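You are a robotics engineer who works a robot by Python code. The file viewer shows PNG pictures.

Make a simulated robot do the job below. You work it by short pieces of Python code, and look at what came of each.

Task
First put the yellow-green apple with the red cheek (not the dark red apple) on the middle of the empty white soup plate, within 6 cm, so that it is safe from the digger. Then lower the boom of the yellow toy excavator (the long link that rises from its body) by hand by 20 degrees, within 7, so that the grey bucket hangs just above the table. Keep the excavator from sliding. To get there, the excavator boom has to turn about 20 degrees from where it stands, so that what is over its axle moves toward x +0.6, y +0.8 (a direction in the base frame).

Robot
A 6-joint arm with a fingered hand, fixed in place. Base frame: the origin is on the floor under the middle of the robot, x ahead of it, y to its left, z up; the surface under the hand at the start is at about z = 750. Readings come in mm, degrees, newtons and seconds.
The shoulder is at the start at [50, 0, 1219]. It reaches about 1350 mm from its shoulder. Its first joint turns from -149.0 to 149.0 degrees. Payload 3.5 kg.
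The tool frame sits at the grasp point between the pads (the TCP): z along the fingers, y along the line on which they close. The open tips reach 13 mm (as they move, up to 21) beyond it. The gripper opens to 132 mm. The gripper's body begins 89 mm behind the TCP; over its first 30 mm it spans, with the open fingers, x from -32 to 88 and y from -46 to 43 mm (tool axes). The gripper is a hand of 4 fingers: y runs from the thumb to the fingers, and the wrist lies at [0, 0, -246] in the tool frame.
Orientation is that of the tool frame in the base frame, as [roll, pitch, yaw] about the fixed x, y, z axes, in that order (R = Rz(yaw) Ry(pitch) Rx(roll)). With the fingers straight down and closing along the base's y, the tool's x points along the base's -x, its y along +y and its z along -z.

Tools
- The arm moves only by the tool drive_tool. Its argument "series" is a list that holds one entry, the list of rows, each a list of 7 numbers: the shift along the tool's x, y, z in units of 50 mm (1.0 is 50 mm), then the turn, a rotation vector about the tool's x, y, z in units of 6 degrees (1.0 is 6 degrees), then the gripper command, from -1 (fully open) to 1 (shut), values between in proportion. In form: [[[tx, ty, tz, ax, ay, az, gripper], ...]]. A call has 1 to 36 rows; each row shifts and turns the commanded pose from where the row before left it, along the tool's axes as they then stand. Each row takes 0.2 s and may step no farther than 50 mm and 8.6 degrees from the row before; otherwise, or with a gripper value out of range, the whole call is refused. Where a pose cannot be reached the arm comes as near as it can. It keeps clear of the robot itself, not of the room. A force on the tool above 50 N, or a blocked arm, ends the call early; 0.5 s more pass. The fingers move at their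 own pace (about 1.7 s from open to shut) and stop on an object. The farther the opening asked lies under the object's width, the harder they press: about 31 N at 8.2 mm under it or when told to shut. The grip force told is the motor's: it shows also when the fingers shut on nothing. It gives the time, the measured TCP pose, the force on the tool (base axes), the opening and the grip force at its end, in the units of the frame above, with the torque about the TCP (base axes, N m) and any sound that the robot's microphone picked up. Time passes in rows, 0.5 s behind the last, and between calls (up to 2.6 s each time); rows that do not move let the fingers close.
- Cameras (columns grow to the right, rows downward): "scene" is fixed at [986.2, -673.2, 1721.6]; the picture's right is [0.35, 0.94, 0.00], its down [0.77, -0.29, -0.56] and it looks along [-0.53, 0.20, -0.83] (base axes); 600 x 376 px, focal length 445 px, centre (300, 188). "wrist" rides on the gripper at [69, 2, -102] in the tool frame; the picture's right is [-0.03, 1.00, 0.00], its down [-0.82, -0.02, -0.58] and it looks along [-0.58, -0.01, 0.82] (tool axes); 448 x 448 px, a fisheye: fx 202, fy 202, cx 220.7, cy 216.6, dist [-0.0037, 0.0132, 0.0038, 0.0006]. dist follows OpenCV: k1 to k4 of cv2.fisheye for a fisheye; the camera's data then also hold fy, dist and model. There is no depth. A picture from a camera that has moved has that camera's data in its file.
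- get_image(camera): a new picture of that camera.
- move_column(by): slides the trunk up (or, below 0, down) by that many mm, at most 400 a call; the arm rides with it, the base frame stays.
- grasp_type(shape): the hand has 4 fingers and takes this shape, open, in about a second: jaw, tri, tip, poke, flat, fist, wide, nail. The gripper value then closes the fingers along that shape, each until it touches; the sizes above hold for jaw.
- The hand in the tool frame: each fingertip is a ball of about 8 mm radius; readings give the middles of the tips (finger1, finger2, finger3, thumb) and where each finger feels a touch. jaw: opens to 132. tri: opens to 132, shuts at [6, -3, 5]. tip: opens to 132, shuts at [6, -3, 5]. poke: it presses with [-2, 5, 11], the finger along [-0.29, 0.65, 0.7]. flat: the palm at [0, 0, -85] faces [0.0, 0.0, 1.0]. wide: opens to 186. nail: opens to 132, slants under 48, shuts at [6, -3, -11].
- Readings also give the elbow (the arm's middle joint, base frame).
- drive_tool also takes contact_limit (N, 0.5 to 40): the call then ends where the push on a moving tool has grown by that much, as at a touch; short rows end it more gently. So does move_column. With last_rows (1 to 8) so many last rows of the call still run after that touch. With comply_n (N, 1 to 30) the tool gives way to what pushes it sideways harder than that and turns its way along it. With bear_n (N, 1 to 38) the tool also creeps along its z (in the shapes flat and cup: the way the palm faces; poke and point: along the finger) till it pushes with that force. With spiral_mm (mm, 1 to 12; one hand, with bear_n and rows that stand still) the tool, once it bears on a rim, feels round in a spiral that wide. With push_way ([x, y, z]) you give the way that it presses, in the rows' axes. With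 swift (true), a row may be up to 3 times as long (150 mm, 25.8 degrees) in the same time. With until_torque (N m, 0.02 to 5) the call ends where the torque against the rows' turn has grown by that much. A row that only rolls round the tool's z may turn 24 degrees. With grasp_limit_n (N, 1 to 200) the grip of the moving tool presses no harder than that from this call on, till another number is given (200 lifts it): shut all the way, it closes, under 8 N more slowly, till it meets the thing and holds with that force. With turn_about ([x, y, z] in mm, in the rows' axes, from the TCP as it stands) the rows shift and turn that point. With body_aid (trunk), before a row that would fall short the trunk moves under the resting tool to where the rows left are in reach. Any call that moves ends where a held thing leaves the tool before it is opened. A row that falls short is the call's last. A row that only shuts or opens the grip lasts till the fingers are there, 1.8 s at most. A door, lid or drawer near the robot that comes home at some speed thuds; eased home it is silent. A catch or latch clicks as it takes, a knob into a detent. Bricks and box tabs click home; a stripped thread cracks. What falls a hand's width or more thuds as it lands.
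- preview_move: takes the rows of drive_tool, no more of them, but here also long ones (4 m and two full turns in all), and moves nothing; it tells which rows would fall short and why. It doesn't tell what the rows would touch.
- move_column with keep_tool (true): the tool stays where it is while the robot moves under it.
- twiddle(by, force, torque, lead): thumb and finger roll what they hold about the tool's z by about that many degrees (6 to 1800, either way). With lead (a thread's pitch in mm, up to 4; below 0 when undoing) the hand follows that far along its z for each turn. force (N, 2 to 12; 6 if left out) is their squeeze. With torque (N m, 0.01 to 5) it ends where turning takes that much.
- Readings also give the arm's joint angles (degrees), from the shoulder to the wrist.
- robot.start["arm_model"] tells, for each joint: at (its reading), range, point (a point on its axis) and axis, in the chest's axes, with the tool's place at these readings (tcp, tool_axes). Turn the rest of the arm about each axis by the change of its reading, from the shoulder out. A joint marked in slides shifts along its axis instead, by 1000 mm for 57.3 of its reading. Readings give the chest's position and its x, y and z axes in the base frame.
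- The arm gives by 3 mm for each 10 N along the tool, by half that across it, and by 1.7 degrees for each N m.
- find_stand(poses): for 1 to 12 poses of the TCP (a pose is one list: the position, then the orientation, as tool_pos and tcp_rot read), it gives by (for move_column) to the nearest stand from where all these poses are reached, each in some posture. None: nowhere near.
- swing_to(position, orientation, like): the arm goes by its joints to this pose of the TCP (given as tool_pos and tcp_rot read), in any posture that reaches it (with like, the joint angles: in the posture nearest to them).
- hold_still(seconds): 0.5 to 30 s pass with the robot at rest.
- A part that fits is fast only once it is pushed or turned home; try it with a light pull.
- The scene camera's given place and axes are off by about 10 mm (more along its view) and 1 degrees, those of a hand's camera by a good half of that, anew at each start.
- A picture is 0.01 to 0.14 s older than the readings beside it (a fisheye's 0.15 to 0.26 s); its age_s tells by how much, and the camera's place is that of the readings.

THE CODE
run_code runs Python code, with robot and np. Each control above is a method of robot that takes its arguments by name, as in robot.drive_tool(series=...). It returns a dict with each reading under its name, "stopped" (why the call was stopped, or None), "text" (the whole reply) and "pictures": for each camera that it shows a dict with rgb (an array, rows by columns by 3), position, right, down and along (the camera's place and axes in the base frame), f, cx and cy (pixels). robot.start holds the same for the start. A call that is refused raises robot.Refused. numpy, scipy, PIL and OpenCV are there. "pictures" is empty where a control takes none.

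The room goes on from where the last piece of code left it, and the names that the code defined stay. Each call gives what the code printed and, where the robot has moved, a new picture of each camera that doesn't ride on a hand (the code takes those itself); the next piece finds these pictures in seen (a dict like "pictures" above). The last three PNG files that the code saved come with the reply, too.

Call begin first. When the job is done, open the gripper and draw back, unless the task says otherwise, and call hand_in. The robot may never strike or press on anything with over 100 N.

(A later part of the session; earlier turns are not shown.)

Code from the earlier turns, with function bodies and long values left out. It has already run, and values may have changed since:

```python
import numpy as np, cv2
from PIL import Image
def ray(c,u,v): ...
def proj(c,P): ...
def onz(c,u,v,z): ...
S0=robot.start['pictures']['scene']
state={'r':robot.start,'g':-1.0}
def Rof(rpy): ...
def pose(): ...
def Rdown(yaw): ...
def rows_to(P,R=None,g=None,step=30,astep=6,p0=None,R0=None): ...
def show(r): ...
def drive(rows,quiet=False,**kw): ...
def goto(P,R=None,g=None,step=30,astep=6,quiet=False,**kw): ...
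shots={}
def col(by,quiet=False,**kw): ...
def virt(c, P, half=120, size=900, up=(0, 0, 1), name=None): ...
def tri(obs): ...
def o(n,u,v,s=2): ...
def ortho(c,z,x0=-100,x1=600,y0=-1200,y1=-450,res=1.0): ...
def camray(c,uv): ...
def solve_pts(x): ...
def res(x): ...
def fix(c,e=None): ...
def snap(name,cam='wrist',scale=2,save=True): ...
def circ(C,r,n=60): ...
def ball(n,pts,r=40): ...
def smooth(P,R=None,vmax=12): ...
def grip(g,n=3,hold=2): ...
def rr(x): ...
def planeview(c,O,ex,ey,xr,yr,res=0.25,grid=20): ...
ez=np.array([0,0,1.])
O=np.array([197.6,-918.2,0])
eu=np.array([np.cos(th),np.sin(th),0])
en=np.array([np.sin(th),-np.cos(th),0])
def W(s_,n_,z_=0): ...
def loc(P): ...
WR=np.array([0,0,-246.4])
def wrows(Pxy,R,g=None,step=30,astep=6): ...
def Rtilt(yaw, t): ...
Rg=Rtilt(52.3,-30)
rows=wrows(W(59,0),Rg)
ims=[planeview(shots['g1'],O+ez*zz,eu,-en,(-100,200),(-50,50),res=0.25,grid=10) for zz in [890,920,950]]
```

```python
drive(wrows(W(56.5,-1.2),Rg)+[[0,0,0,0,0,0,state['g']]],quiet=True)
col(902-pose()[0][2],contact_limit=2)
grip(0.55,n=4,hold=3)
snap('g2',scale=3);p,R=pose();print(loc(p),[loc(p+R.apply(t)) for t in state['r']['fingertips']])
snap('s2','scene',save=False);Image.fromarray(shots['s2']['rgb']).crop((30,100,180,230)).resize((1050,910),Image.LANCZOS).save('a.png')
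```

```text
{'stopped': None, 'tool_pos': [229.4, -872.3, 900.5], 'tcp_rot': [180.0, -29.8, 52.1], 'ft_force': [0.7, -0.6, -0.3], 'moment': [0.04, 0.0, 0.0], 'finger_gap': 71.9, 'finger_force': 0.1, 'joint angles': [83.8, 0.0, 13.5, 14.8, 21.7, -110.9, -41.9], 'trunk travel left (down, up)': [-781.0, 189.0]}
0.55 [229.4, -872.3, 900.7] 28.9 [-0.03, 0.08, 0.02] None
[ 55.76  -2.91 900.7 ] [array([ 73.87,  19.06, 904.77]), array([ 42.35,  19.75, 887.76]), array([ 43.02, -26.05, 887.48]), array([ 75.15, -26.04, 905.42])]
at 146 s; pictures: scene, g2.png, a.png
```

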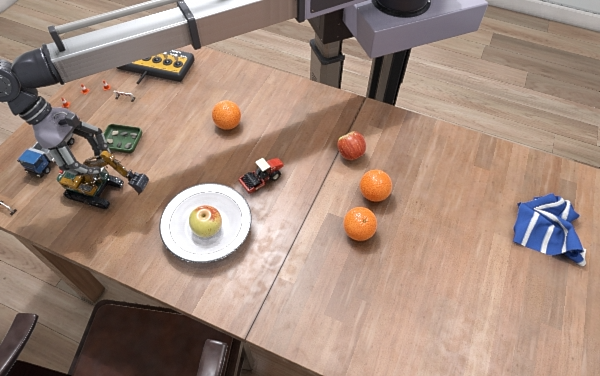

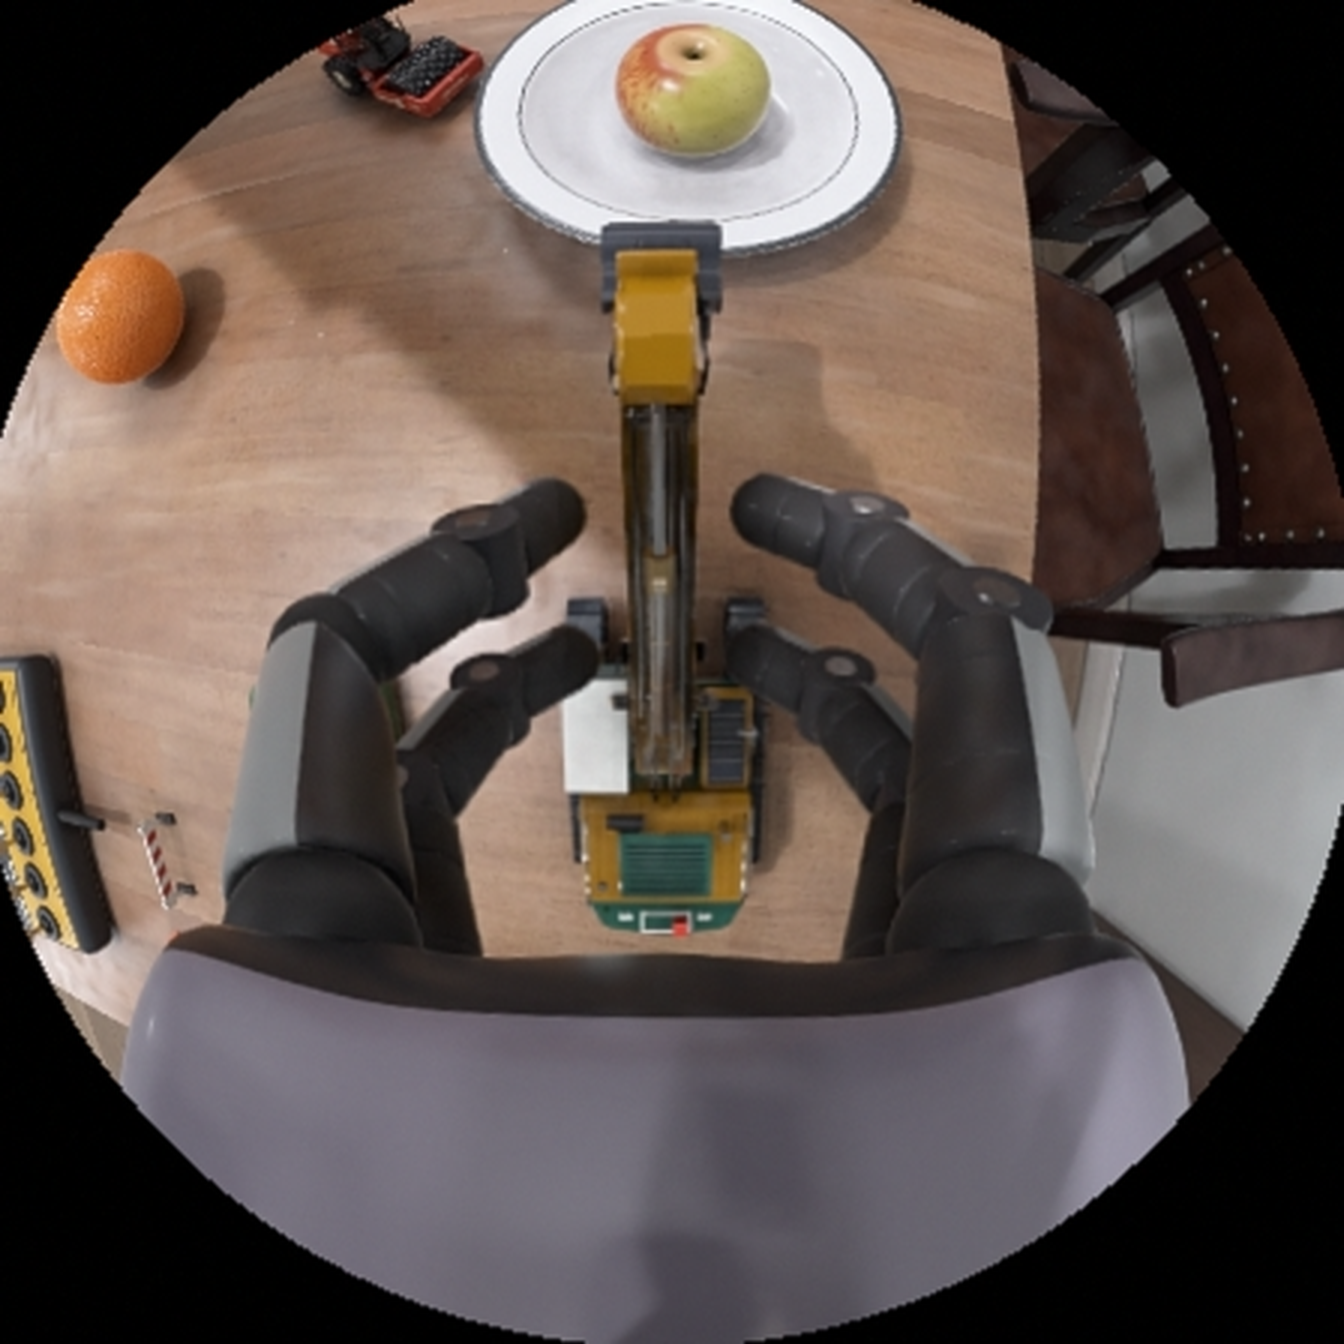

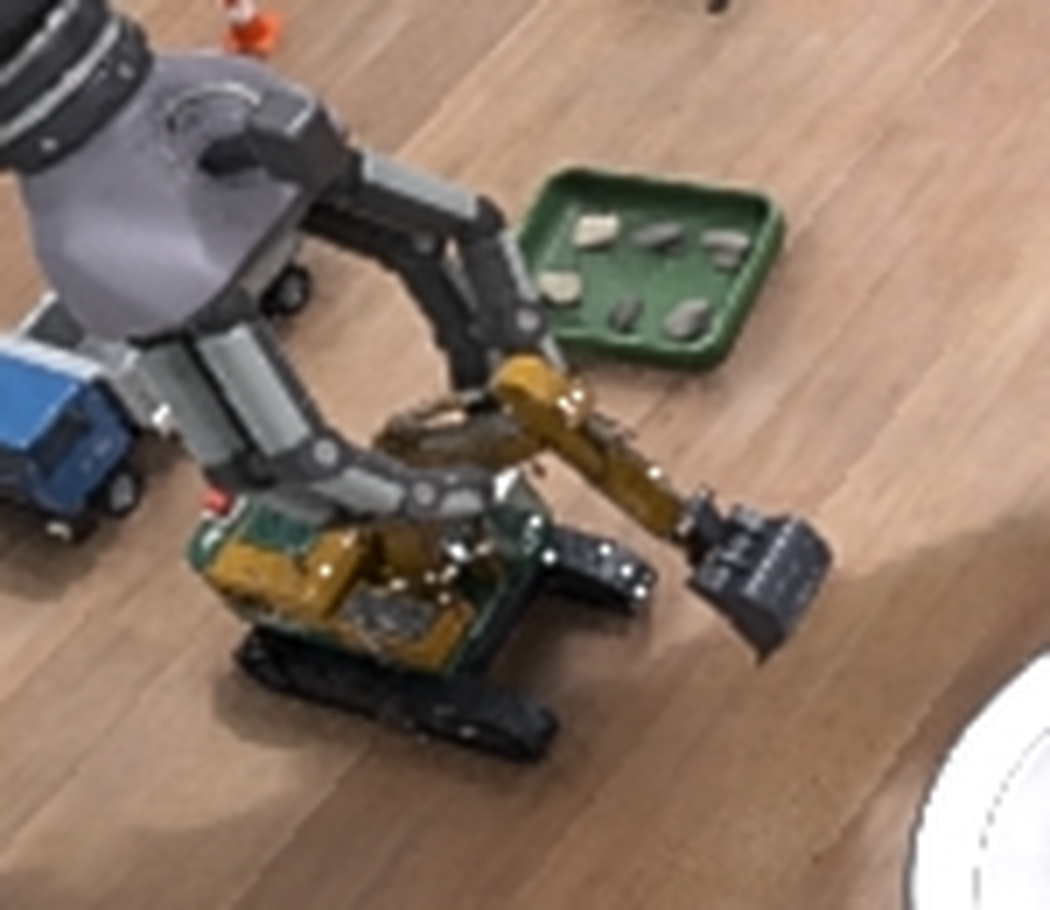

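```python
r=drive([[0,0,0,0,0,0,float(g)] for g in [0.6,0.65,0.7,0.74,0.78,0.8,0.82,0.82,0.82]],grasp_limit_n=12)
r=drive([[0,0,0,0,0,0,float(g)] for g in [0.88,0.94,1,1,1,1,1]],grasp_limit_n=12)
print(r['fingertips'])
snap('g3',scale=3)
```

```text
{'stopped': None, 'tool_pos': [229.5, -872.8, 900.5], 'tcp_rot': [-179.9, -29.7, 52.6], 'ft_force': [-0.3, 0.9, 0.6], 'moment': [-0.01, 0.04, -0.02], 'finger_gap': 13.8, 'finger_force': 8.2, 'joint angles': [83.8, 0.0, 13.5, 14.9, 21.4, -111.0, -42.3], 'trunk travel left (down, up)': [-781.0, 189.0]}
  >> mean force: [0.08, 0.17, 0.1]
  >> touch: [[17.7, 5.9, 4.5], [-19.4, 7.3, 6.2], [-20.1, -7.6, 7.0], [17.9, -6.7, 4.2]]
  >> joints allow a turn about the tool's z of: [210.0, -130.0]
{'stopped': None, 'tool_pos': [232.0, -871.9, 900.8], 'tcp_rot': [-180.0, -29.7, 52.6], 'ft_force': [0.6, 0.7, 0.7], 'moment': [0.01, 0.04, -0.02], 'finger_gap': 13.2, 'finger_force': 12.3, 'joint angles': [83.8, 0.0, 13.5, 14.9, 21.5, -111.0, -42.3], 'trunk travel left (down, up)': [-781.0, 189.0]}
  >> mean force: [0.46, 1.17, 0.01]
  >> touch: [[18.1, 6.4, 4.4], [-21.3, 8.1, 9.3], [-21.3, -9.0, 9.0], [17.8, -6.9, 3.5]]
  >> joints allow a turn about the tool's z of: [210.0, -130.0]
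[[17.3, 11.3, 3.7], [-17.9, 12.1, 4.2], [-17.4, -13.2, 4.7], [19.1, -11.7, 3.8]]
at 150 s; pictures: scene, g3.png
```

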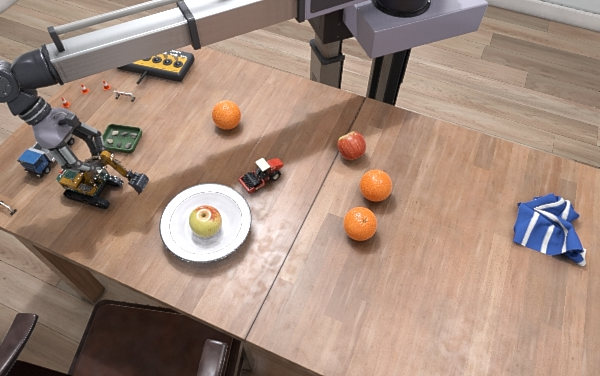

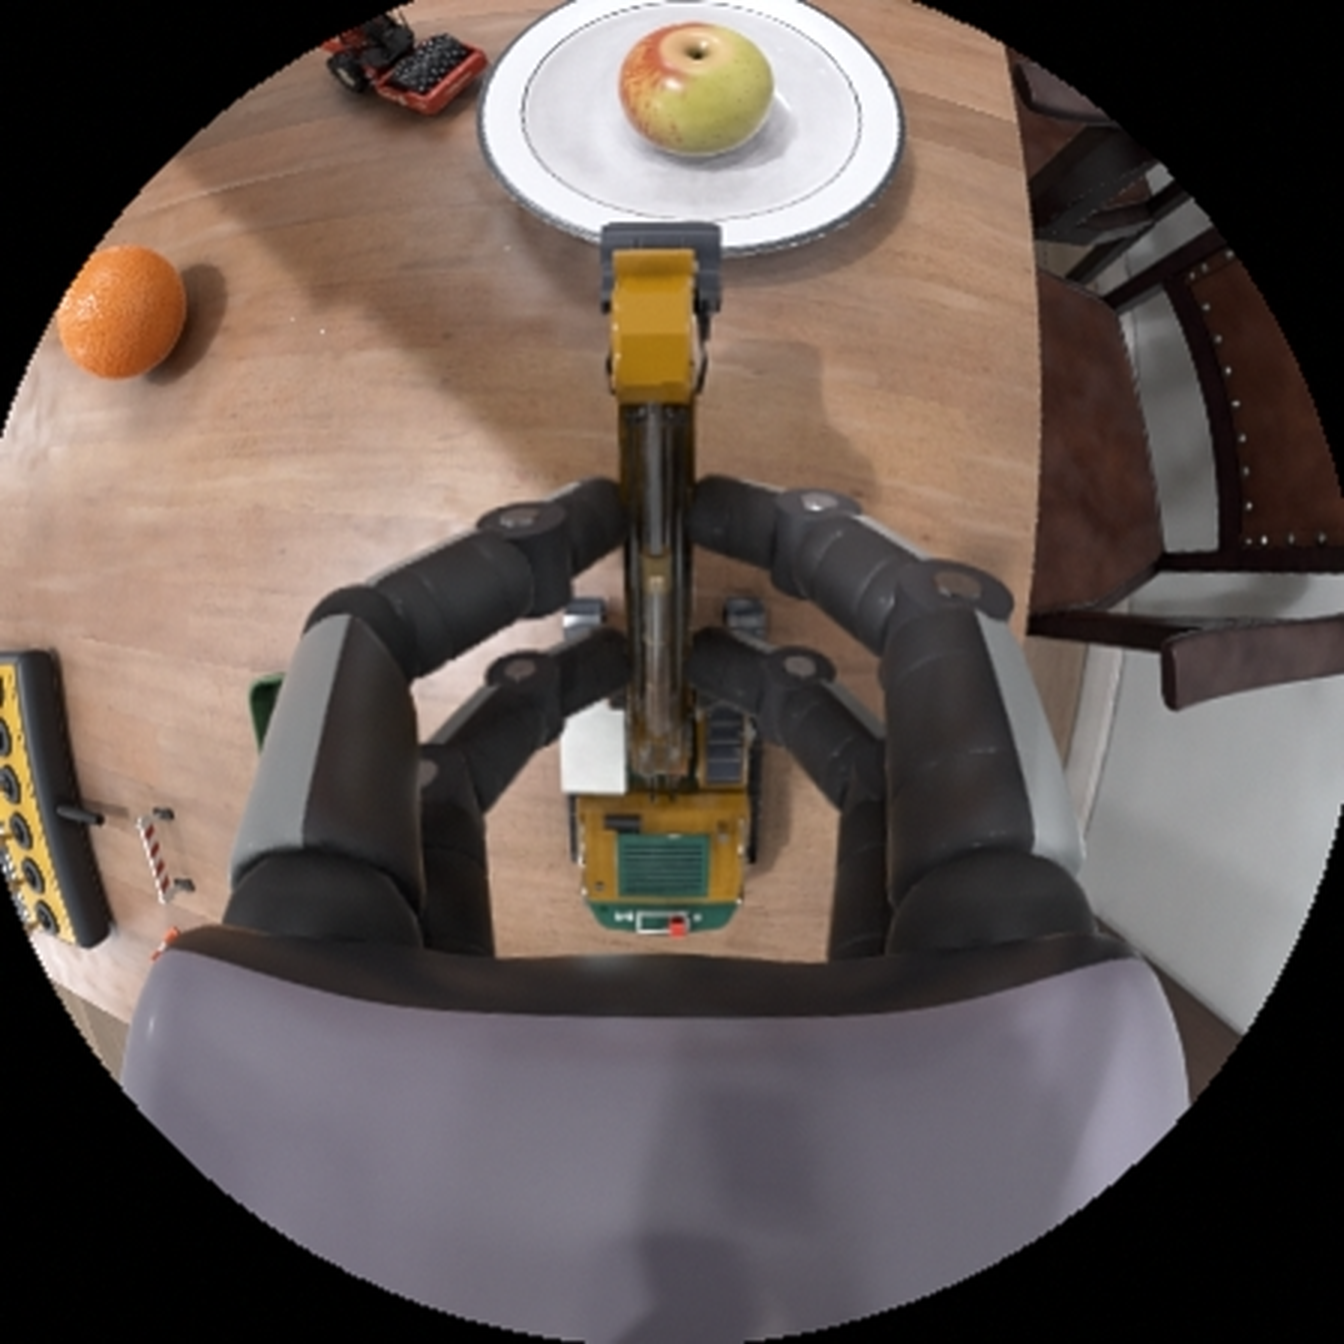

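```python
PIV=np.array([-5.5,799.]);w0=np.array([57-246.4*np.sin(np.radians(29.8)),901+246.4*np.cos(np.radians(29.8))])-PIV
arc={'a':0.0,'h':0.0}
def wpos(a):
    a=np.radians(a);return np.array([w0[0]*np.cos(a)+w0[1]*np.sin(a),-w0[0]*np.sin(a)+w0[1]*np.cos(a)])
def arc_rows(a0,a1,da=0.5,extra=0.0):
    n=int(np.ceil(abs(a1-a0)/da));rows=[]
    def tp(a,k):
        R=Rtilt(52.3,-29.8+a);return eu*(wpos(a)[0]+extra*k)-R.apply(WR),R
    for i in range(n):
        pa,Ra=tp(a0+(a1-a0)*i/n,i/n);pb,Rb=tp(a0+(a1-a0)*(i+1)/n,(i+1)/n)
        rows.append([*map(float,Ra.inv().apply(pb-pa)/50),*map(float,np.degrees((Ra.inv()*Rb).as_rotvec())/6),1.0])
    return rows
def report(r):
    f=np.array(r.get('mean force',r['ft_force']));m=np.array(r['moment']);p,R=pose()
    arm=(p-W(PIV[0],0,PIV[1]))/1000
    print('a',arc['a'],'tcp',loc(p),'rot',r['tcp_rot'],'F(s,n,z)',np.array([f@eu,f@en,f[2]]),'M',np.array([m@eu,m@en,m[2]]),'axle torque %.2f'%((m+np.cross(arm,f))@en),'gap',r['finger_gap'],r['finger_force'],'col',r['trunk travel left (down, up)'],r['stopped'])
    for l in r['text'].split('\n'):
        if 'sound' in l or 'hear' in l: print(l)
def arc_step(da,extra=0.0):
    r=drive(arc_rows(arc['a'],arc['a']+da,extra=extra)+[[0,0,0,0,0,0,1.0]]*3,quiet=True,contact_limit=10)
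    arc['a']+=da;report(r);return r
def lift(d):
    col(d,quiet=True);arc['h']+=d;r=robot.hold_still(seconds=0.6);state['r']=r;report(r);return r
print([(a,round(wpos(a)[1]-w0[1],1)) for a in range(0,22,2)])
report(state['r'])
r=arc_step(2)
snap('g4',scale=3)
```

```text
[(0, np.float64(0.0)), (2, np.float64(1.9)), (4, np.float64(3.4)), (6, np.float64(4.5)), (8, np.float64(5.3)), (10, np.float64(5.6)), (12, np.float64(5.6)), (14, np.float64(5.1)), (16, np.float64(4.3)), (18, np.float64(3.1)), (20, np.float64(1.5))]
a 0.0 tcp [ 57.67  -1.1  900.8 ] rot [-180.0, -29.7, 52.6] F(s,n,z) [ 1.21 -0.35  0.01] M [ 0.04 -0.02 -0.02] axle torque -0.14 gap 13.2 12.3 col [-781.0, 189.0] None
a 2.0 tcp [ 59.58  -3.2  897.1 ] rot [-179.7, -27.4, 52.5] F(s,n,z) [1.26 0.34 1.83] M [ 0.   -0.03  0.06] axle torque -0.03 gap 13.1 11.7 col [-781.0, 189.0] None
at 151 s; pictures: scene, g4.png
```

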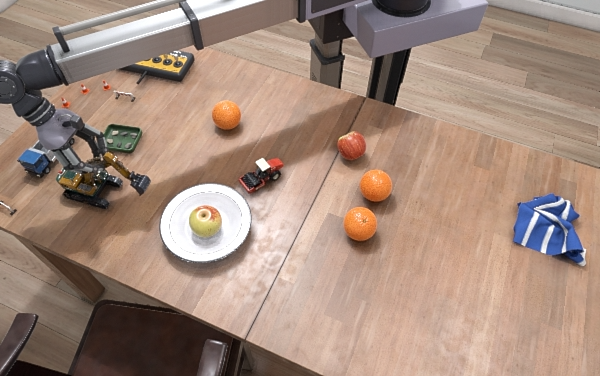

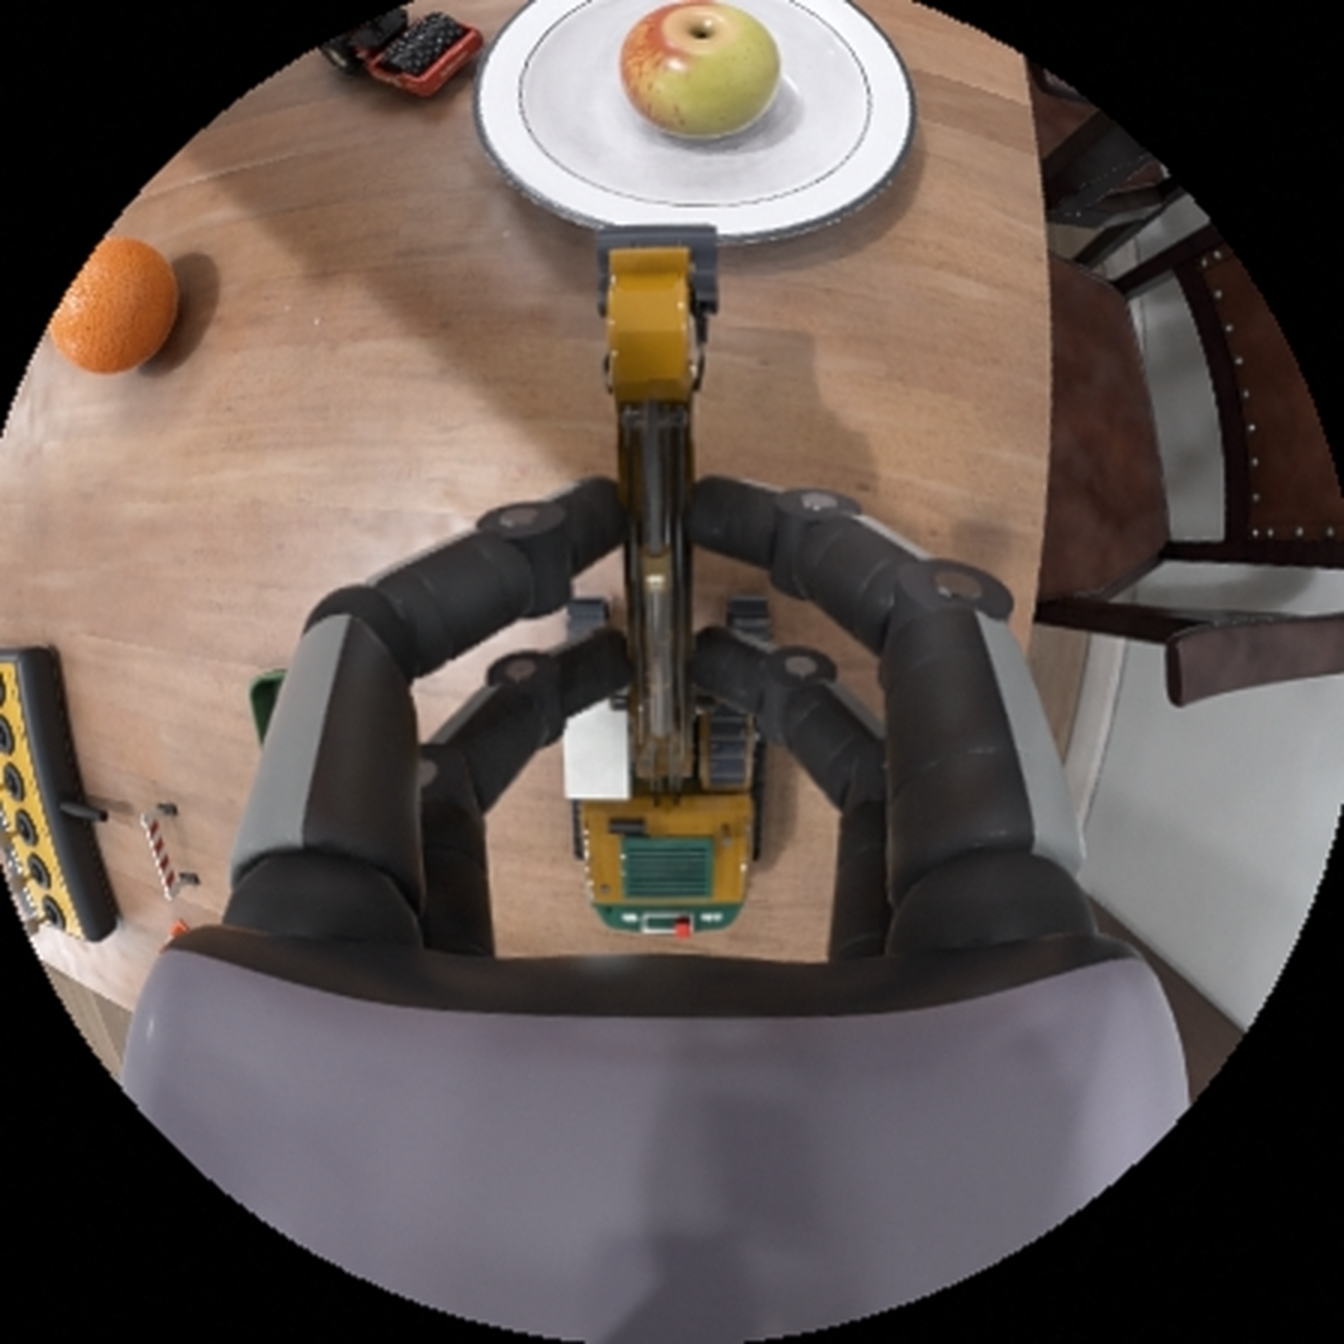

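```python
lift(1.5)
for k in range(2):
    r=arc_step(2)
    if r['stopped'] or np.linalg.norm(r['mean force'])>7: break
    d=wpos(arc['a'])[1]-w0[1]-0.4-arc['h']
    lift(d)
snap('g5',scale=3,save=False)
def cmp(ns,zz=812):
    ims=[planeview(shots[n],O+ez*zz,eu,-en,(-110,200),(-55,55),res=0.25,grid=10) for n in ns]
    Image.fromarray(np.vstack(ims)).save('a.png')
cmp(['g2','g4','g5'])
```

```text
a 2.0 tcp [ 59.65  -2.62 898.9 ] rot [-179.6, -27.5, 52.4] F(s,n,z) [-0.86 -0.16  0.1 ] M [ 0.01 -0.01  0.01] axle torque 0.09 gap 13.1 11.9 col [-782.0, 188.0] None
a 4.0 tcp [ 63.45  -3.92 895.6 ] rot [-179.8, -25.7, 52.6] F(s,n,z) [1.01 0.49 3.56] M [-0.04 -0.12  0.02] axle torque 0.03 gap 13.1 11.8 col [-782.0, 188.0] None
a 4.0 tcp [ 62.59  -2.75 896.4 ] rot [-179.7, -25.8, 52.5] F(s,n,z) [0.17 0.14 0.22] M [-0.   -0.02  0.03] axle torque -0.02 gap 13.1 12.4 col [-784.0, 186.0] None
a 6.0 tcp [ 66.6   -3.45 893.5 ] rot [-179.7, -23.7, 52.6] F(s,n,z) [-0.16  0.39  1.34] M [-0.01 -0.02  0.02] axle torque 0.10 gap 13.1 11.5 col [-784.0, 186.0] None
a 6.0 tcp [ 65.33  -3.61 892.6 ] rot [-179.7, -23.7, 52.5] F(s,n,z) [-0.66  0.09 -0.17] M [-0.03  0.01 -0.01] axle torque 0.06 gap 13.2 12.0 col [-785.0, 185.0] None
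at 158 s; pictures: scene, a.png
```

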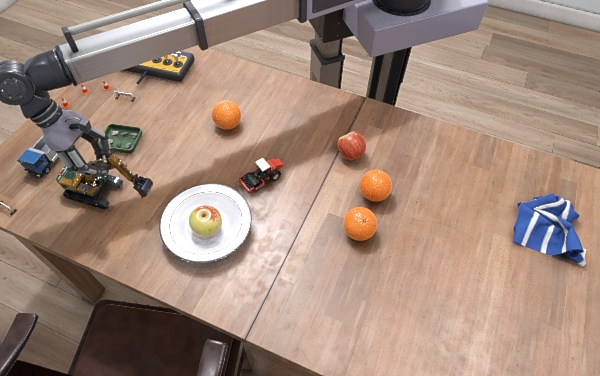

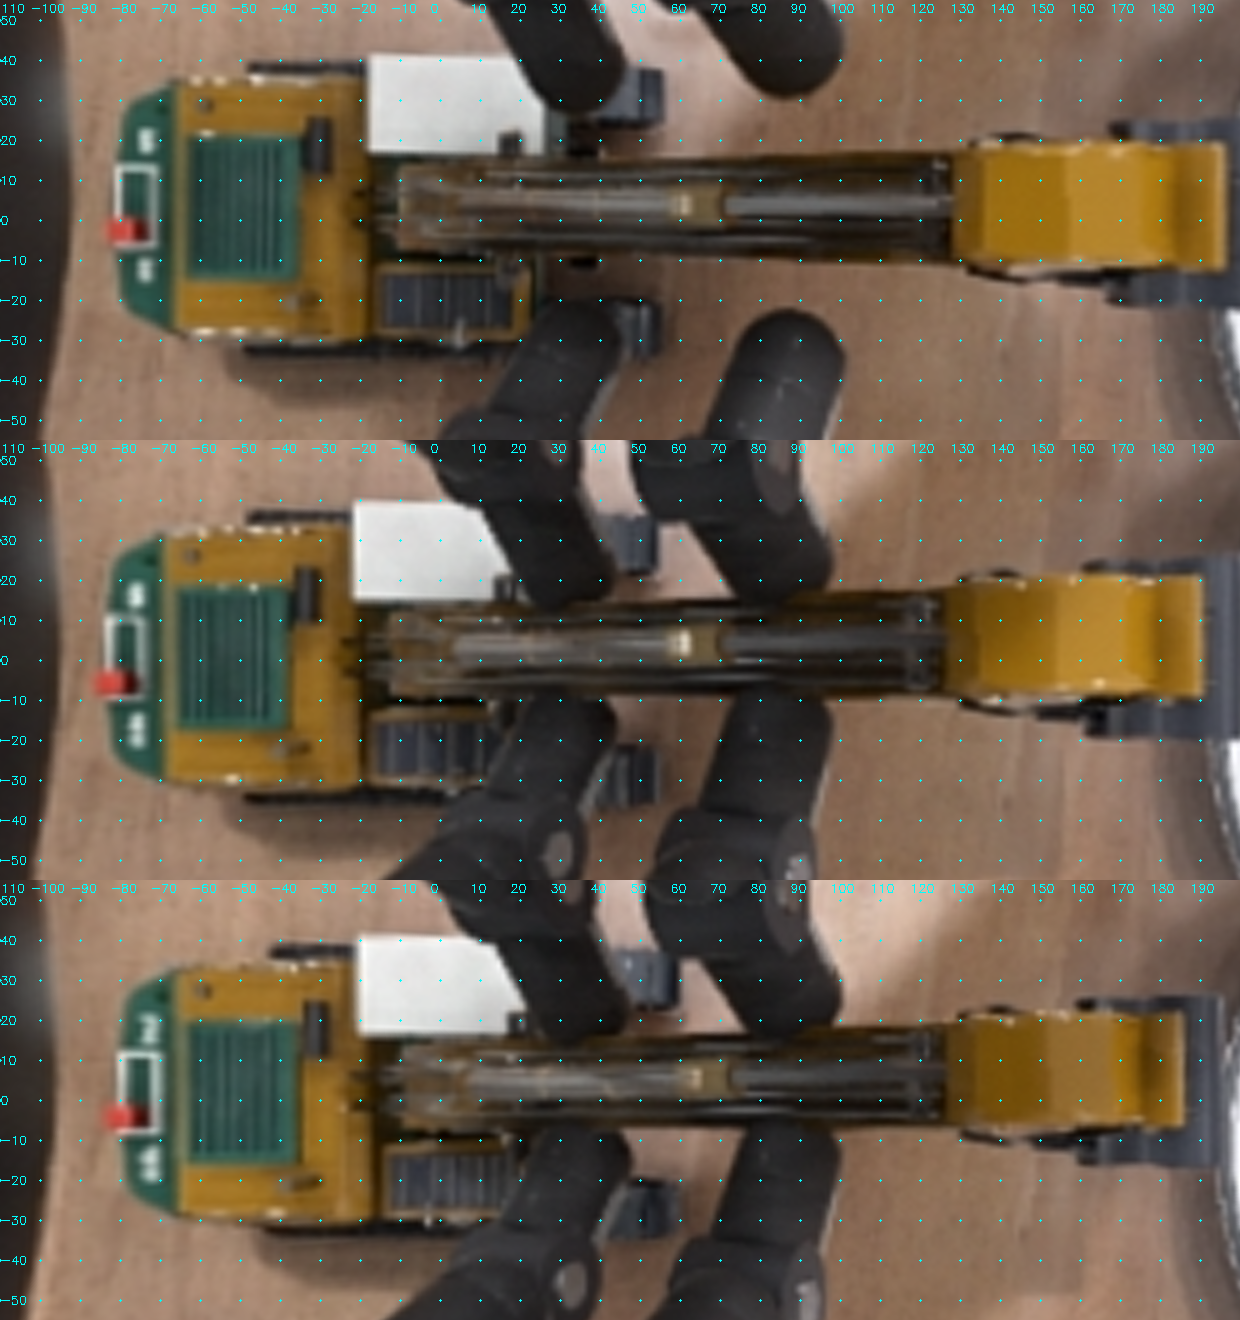

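```python
for k in range(4):
    r=arc_step(2)
    if r['stopped'] or np.linalg.norm(r['mean force'])>7: break
    d=wpos(arc['a'])[1]-w0[1]-0.8-arc['h']
    if abs(d)>0.5: lift(d)
snap('g6',scale=3)
cmp(['g2','g6'])
snap('s3','scene',save=False)
Image.fromarray(np.hstack([np.array(Image.fromarray(c['rgb']).crop((45,130,175,230)).resize((780,600),Image.LANCZOS)) for c in [S0,shots['s3']]])).save('b.png')
```

```text
a 8.0 tcp [ 70.07  -2.72 889.9 ] rot [-179.8, -21.7, 52.5] F(s,n,z) [-0.   -1.03  0.81] M [ 0.02 -0.02 -0.04] axle torque 0.04 gap 13.5 12.0 col [-785.0, 185.0] None
a 10.0 tcp [ 71.61  -2.52 887.6 ] rot [-179.8, -19.6, 52.5] F(s,n,z) [0.47 0.82 0.37] M [-0.02 -0.02  0.02] axle torque -0.04 gap 13.5 11.4 col [-785.0, 185.0] None
a 10.0 tcp [ 71.61  -2.52 887.6 ] rot [-179.8, -19.6, 52.5] F(s,n,z) [0.18 0.25 0.18] M [-0.    0.03  0.03] axle torque 0.03 gap 13.5 12.3 col [-785.0, 185.0] None
a 12.0 tcp [ 75.89  -3.68 886.3 ] rot [-179.5, -17.6, 52.4] F(s,n,z) [-0.27 -0.42  0.06] M [-0.01  0.15 -0.03] axle torque 0.18 gap 13.0 12.3 col [-785.0, 185.0] None
a 14.0 tcp [ 79.63  -2.77 883.9 ] rot [-179.7, -15.8, 52.3] F(s,n,z) [ 0.18 -0.35  0.01] M [0.02 0.09 0.03] axle torque 0.07 gap 12.9 12.1 col [-785.0, 185.0] None
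at 165 s; pictures: scene, g6.png, a.png, b.png
```

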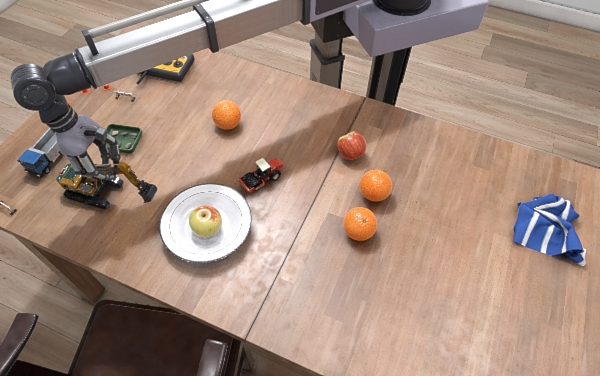

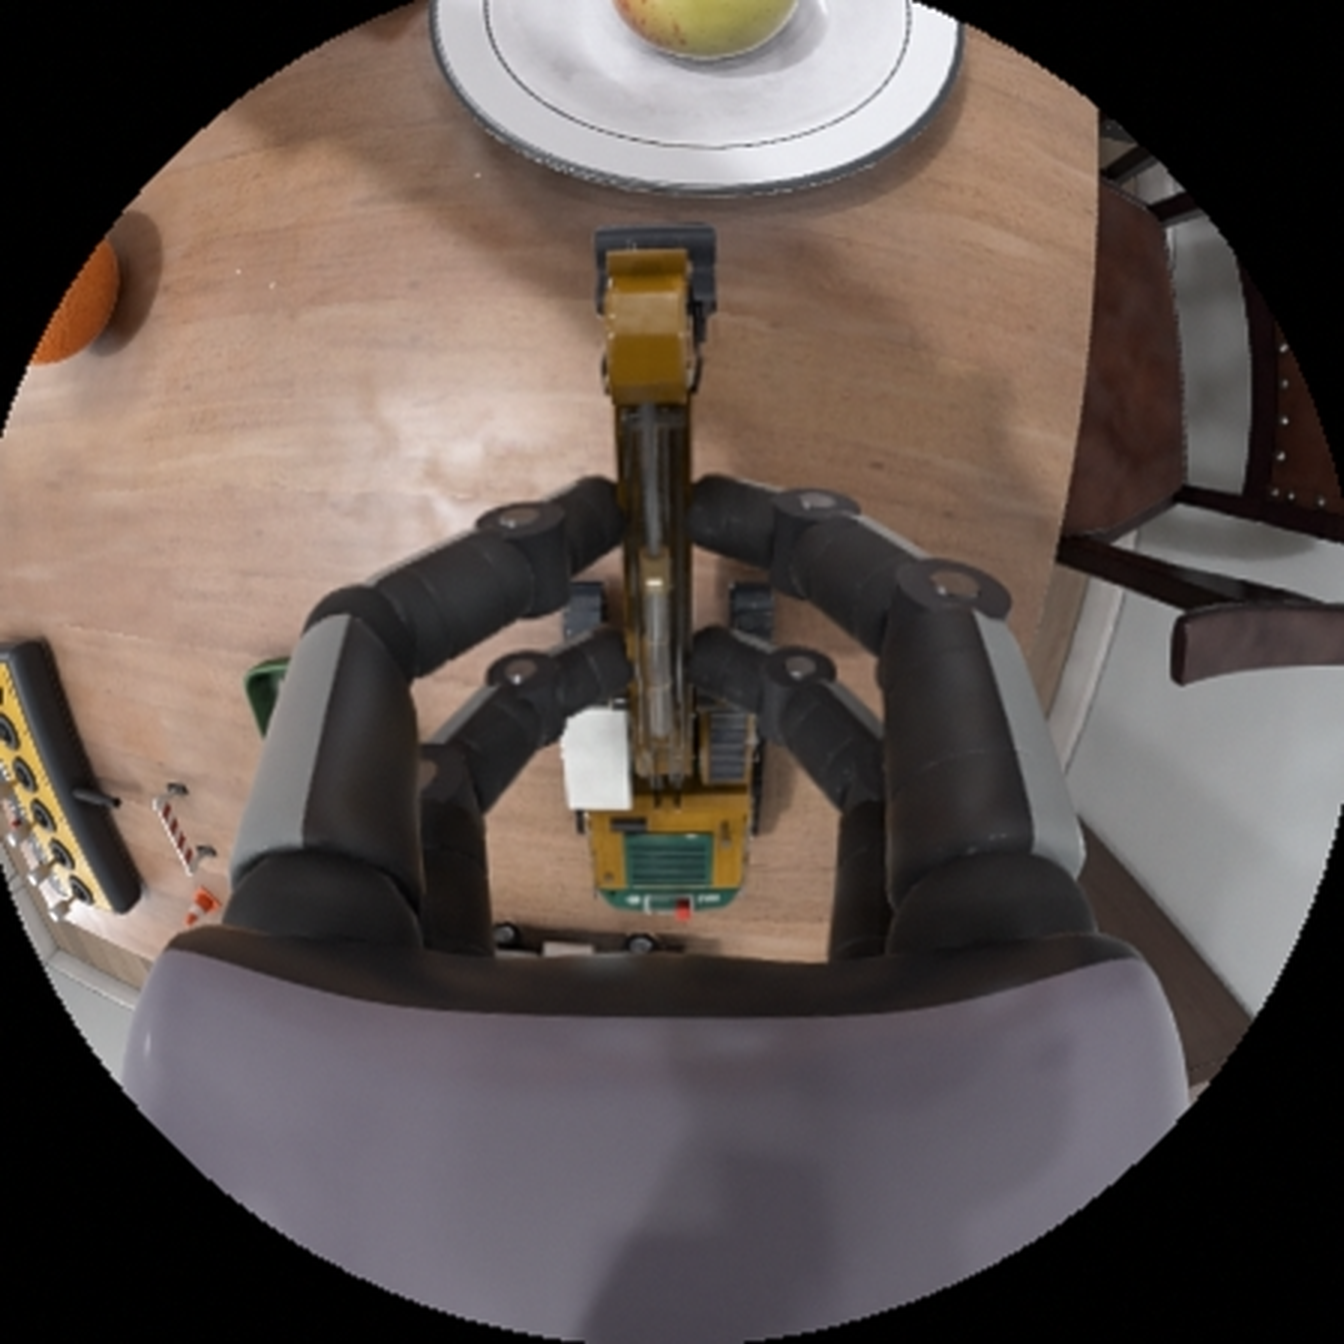

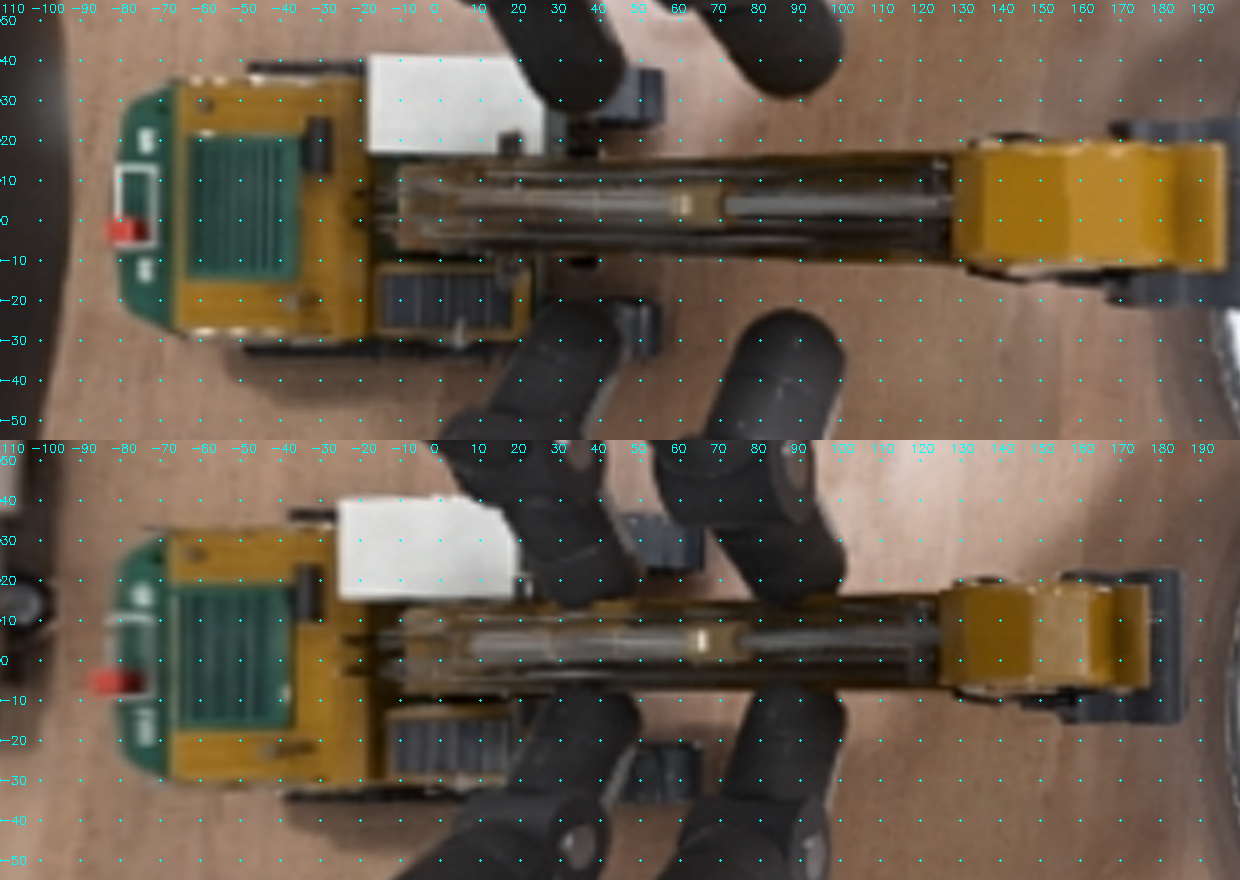

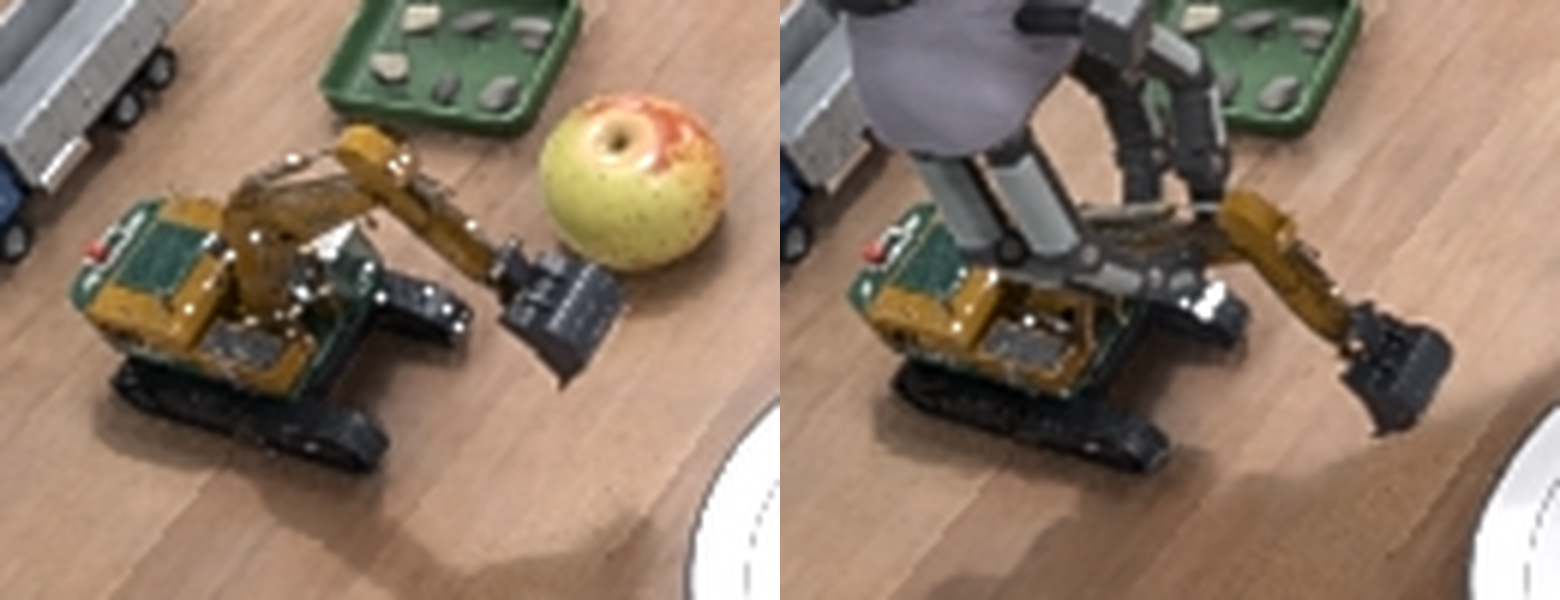

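```python
for k in range(3):
    d=wpos(arc['a']+2)[1]-w0[1]-0.6-arc['h']
    if abs(d)>0.5: lift(d)
    r=arc_step(2)
    if r['stopped'] or np.linalg.norm(r['mean force'])>7: break
snap('g7',scale=3)
cmp(['g2','g7'])
snap('s4','scene',save=False)
Image.fromarray(np.hstack([np.array(Image.fromarray(c['rgb']).crop((45,130,175,230)).resize((780,600),Image.LANCZOS)) for c in [S0,shots['s4']]])).save('b.png')
```

```text
a 14.0 tcp [ 78.52  -1.92 883.  ] rot [-179.7, -15.6, 52.4] F(s,n,z) [1.28 0.29 1.67] M [0.03 0.   0.  ] axle torque 0.04 gap 12.9 11.8 col [-784.0, 186.0] None
a 16.0 tcp [ 81.43  -2.9  879.6 ] rot [-179.8, -13.8, 52.3] F(s,n,z) [-0.02  0.43  0.22] M [0.01 0.03 0.07] axle torque 0.05 gap 12.9 12.0 col [-784.0, 186.0] None
a 16.0 tcp [ 81.95  -2.55 878.4 ] rot [-179.8, -13.6, 52.4] F(s,n,z) [1.36 0.47 2.33] M [ 0.01 -0.07  0.03] axle torque 0.03 gap 12.9 12.1 col [-783.0, 187.0] None
a 18.0 tcp [ 82.95  -4.2  877.6 ] rot [-179.8, -11.8, 52.5] F(s,n,z) [-0.95  0.46 -0.11] M [ 0.02  0.06 -0.01] axle torque 0.12 gap 12.8 11.7 col [-783.0, 187.0] None
a 18.0 tcp [ 84.71  -4.05 874.8 ] rot [-179.8, -11.5, 52.5] F(s,n,z) [0.97 0.7  2.35] M [-0.02 -0.1   0.04] axle torque 0.04 gap 12.8 12.1 col [-782.0, 188.0] None
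a 20.0 tcp [ 86.26  -4.49 873.8 ] rot [-179.8, -9.9, 52.6] F(s,n,z) [-0.87  0.46 -0.06] M [0.02 0.03 0.01] axle torque 0.09 gap 12.8 12.0 col [-782.0, 188.0] None
at 174 s; pictures: scene, g7.png, a.png, b.png
```

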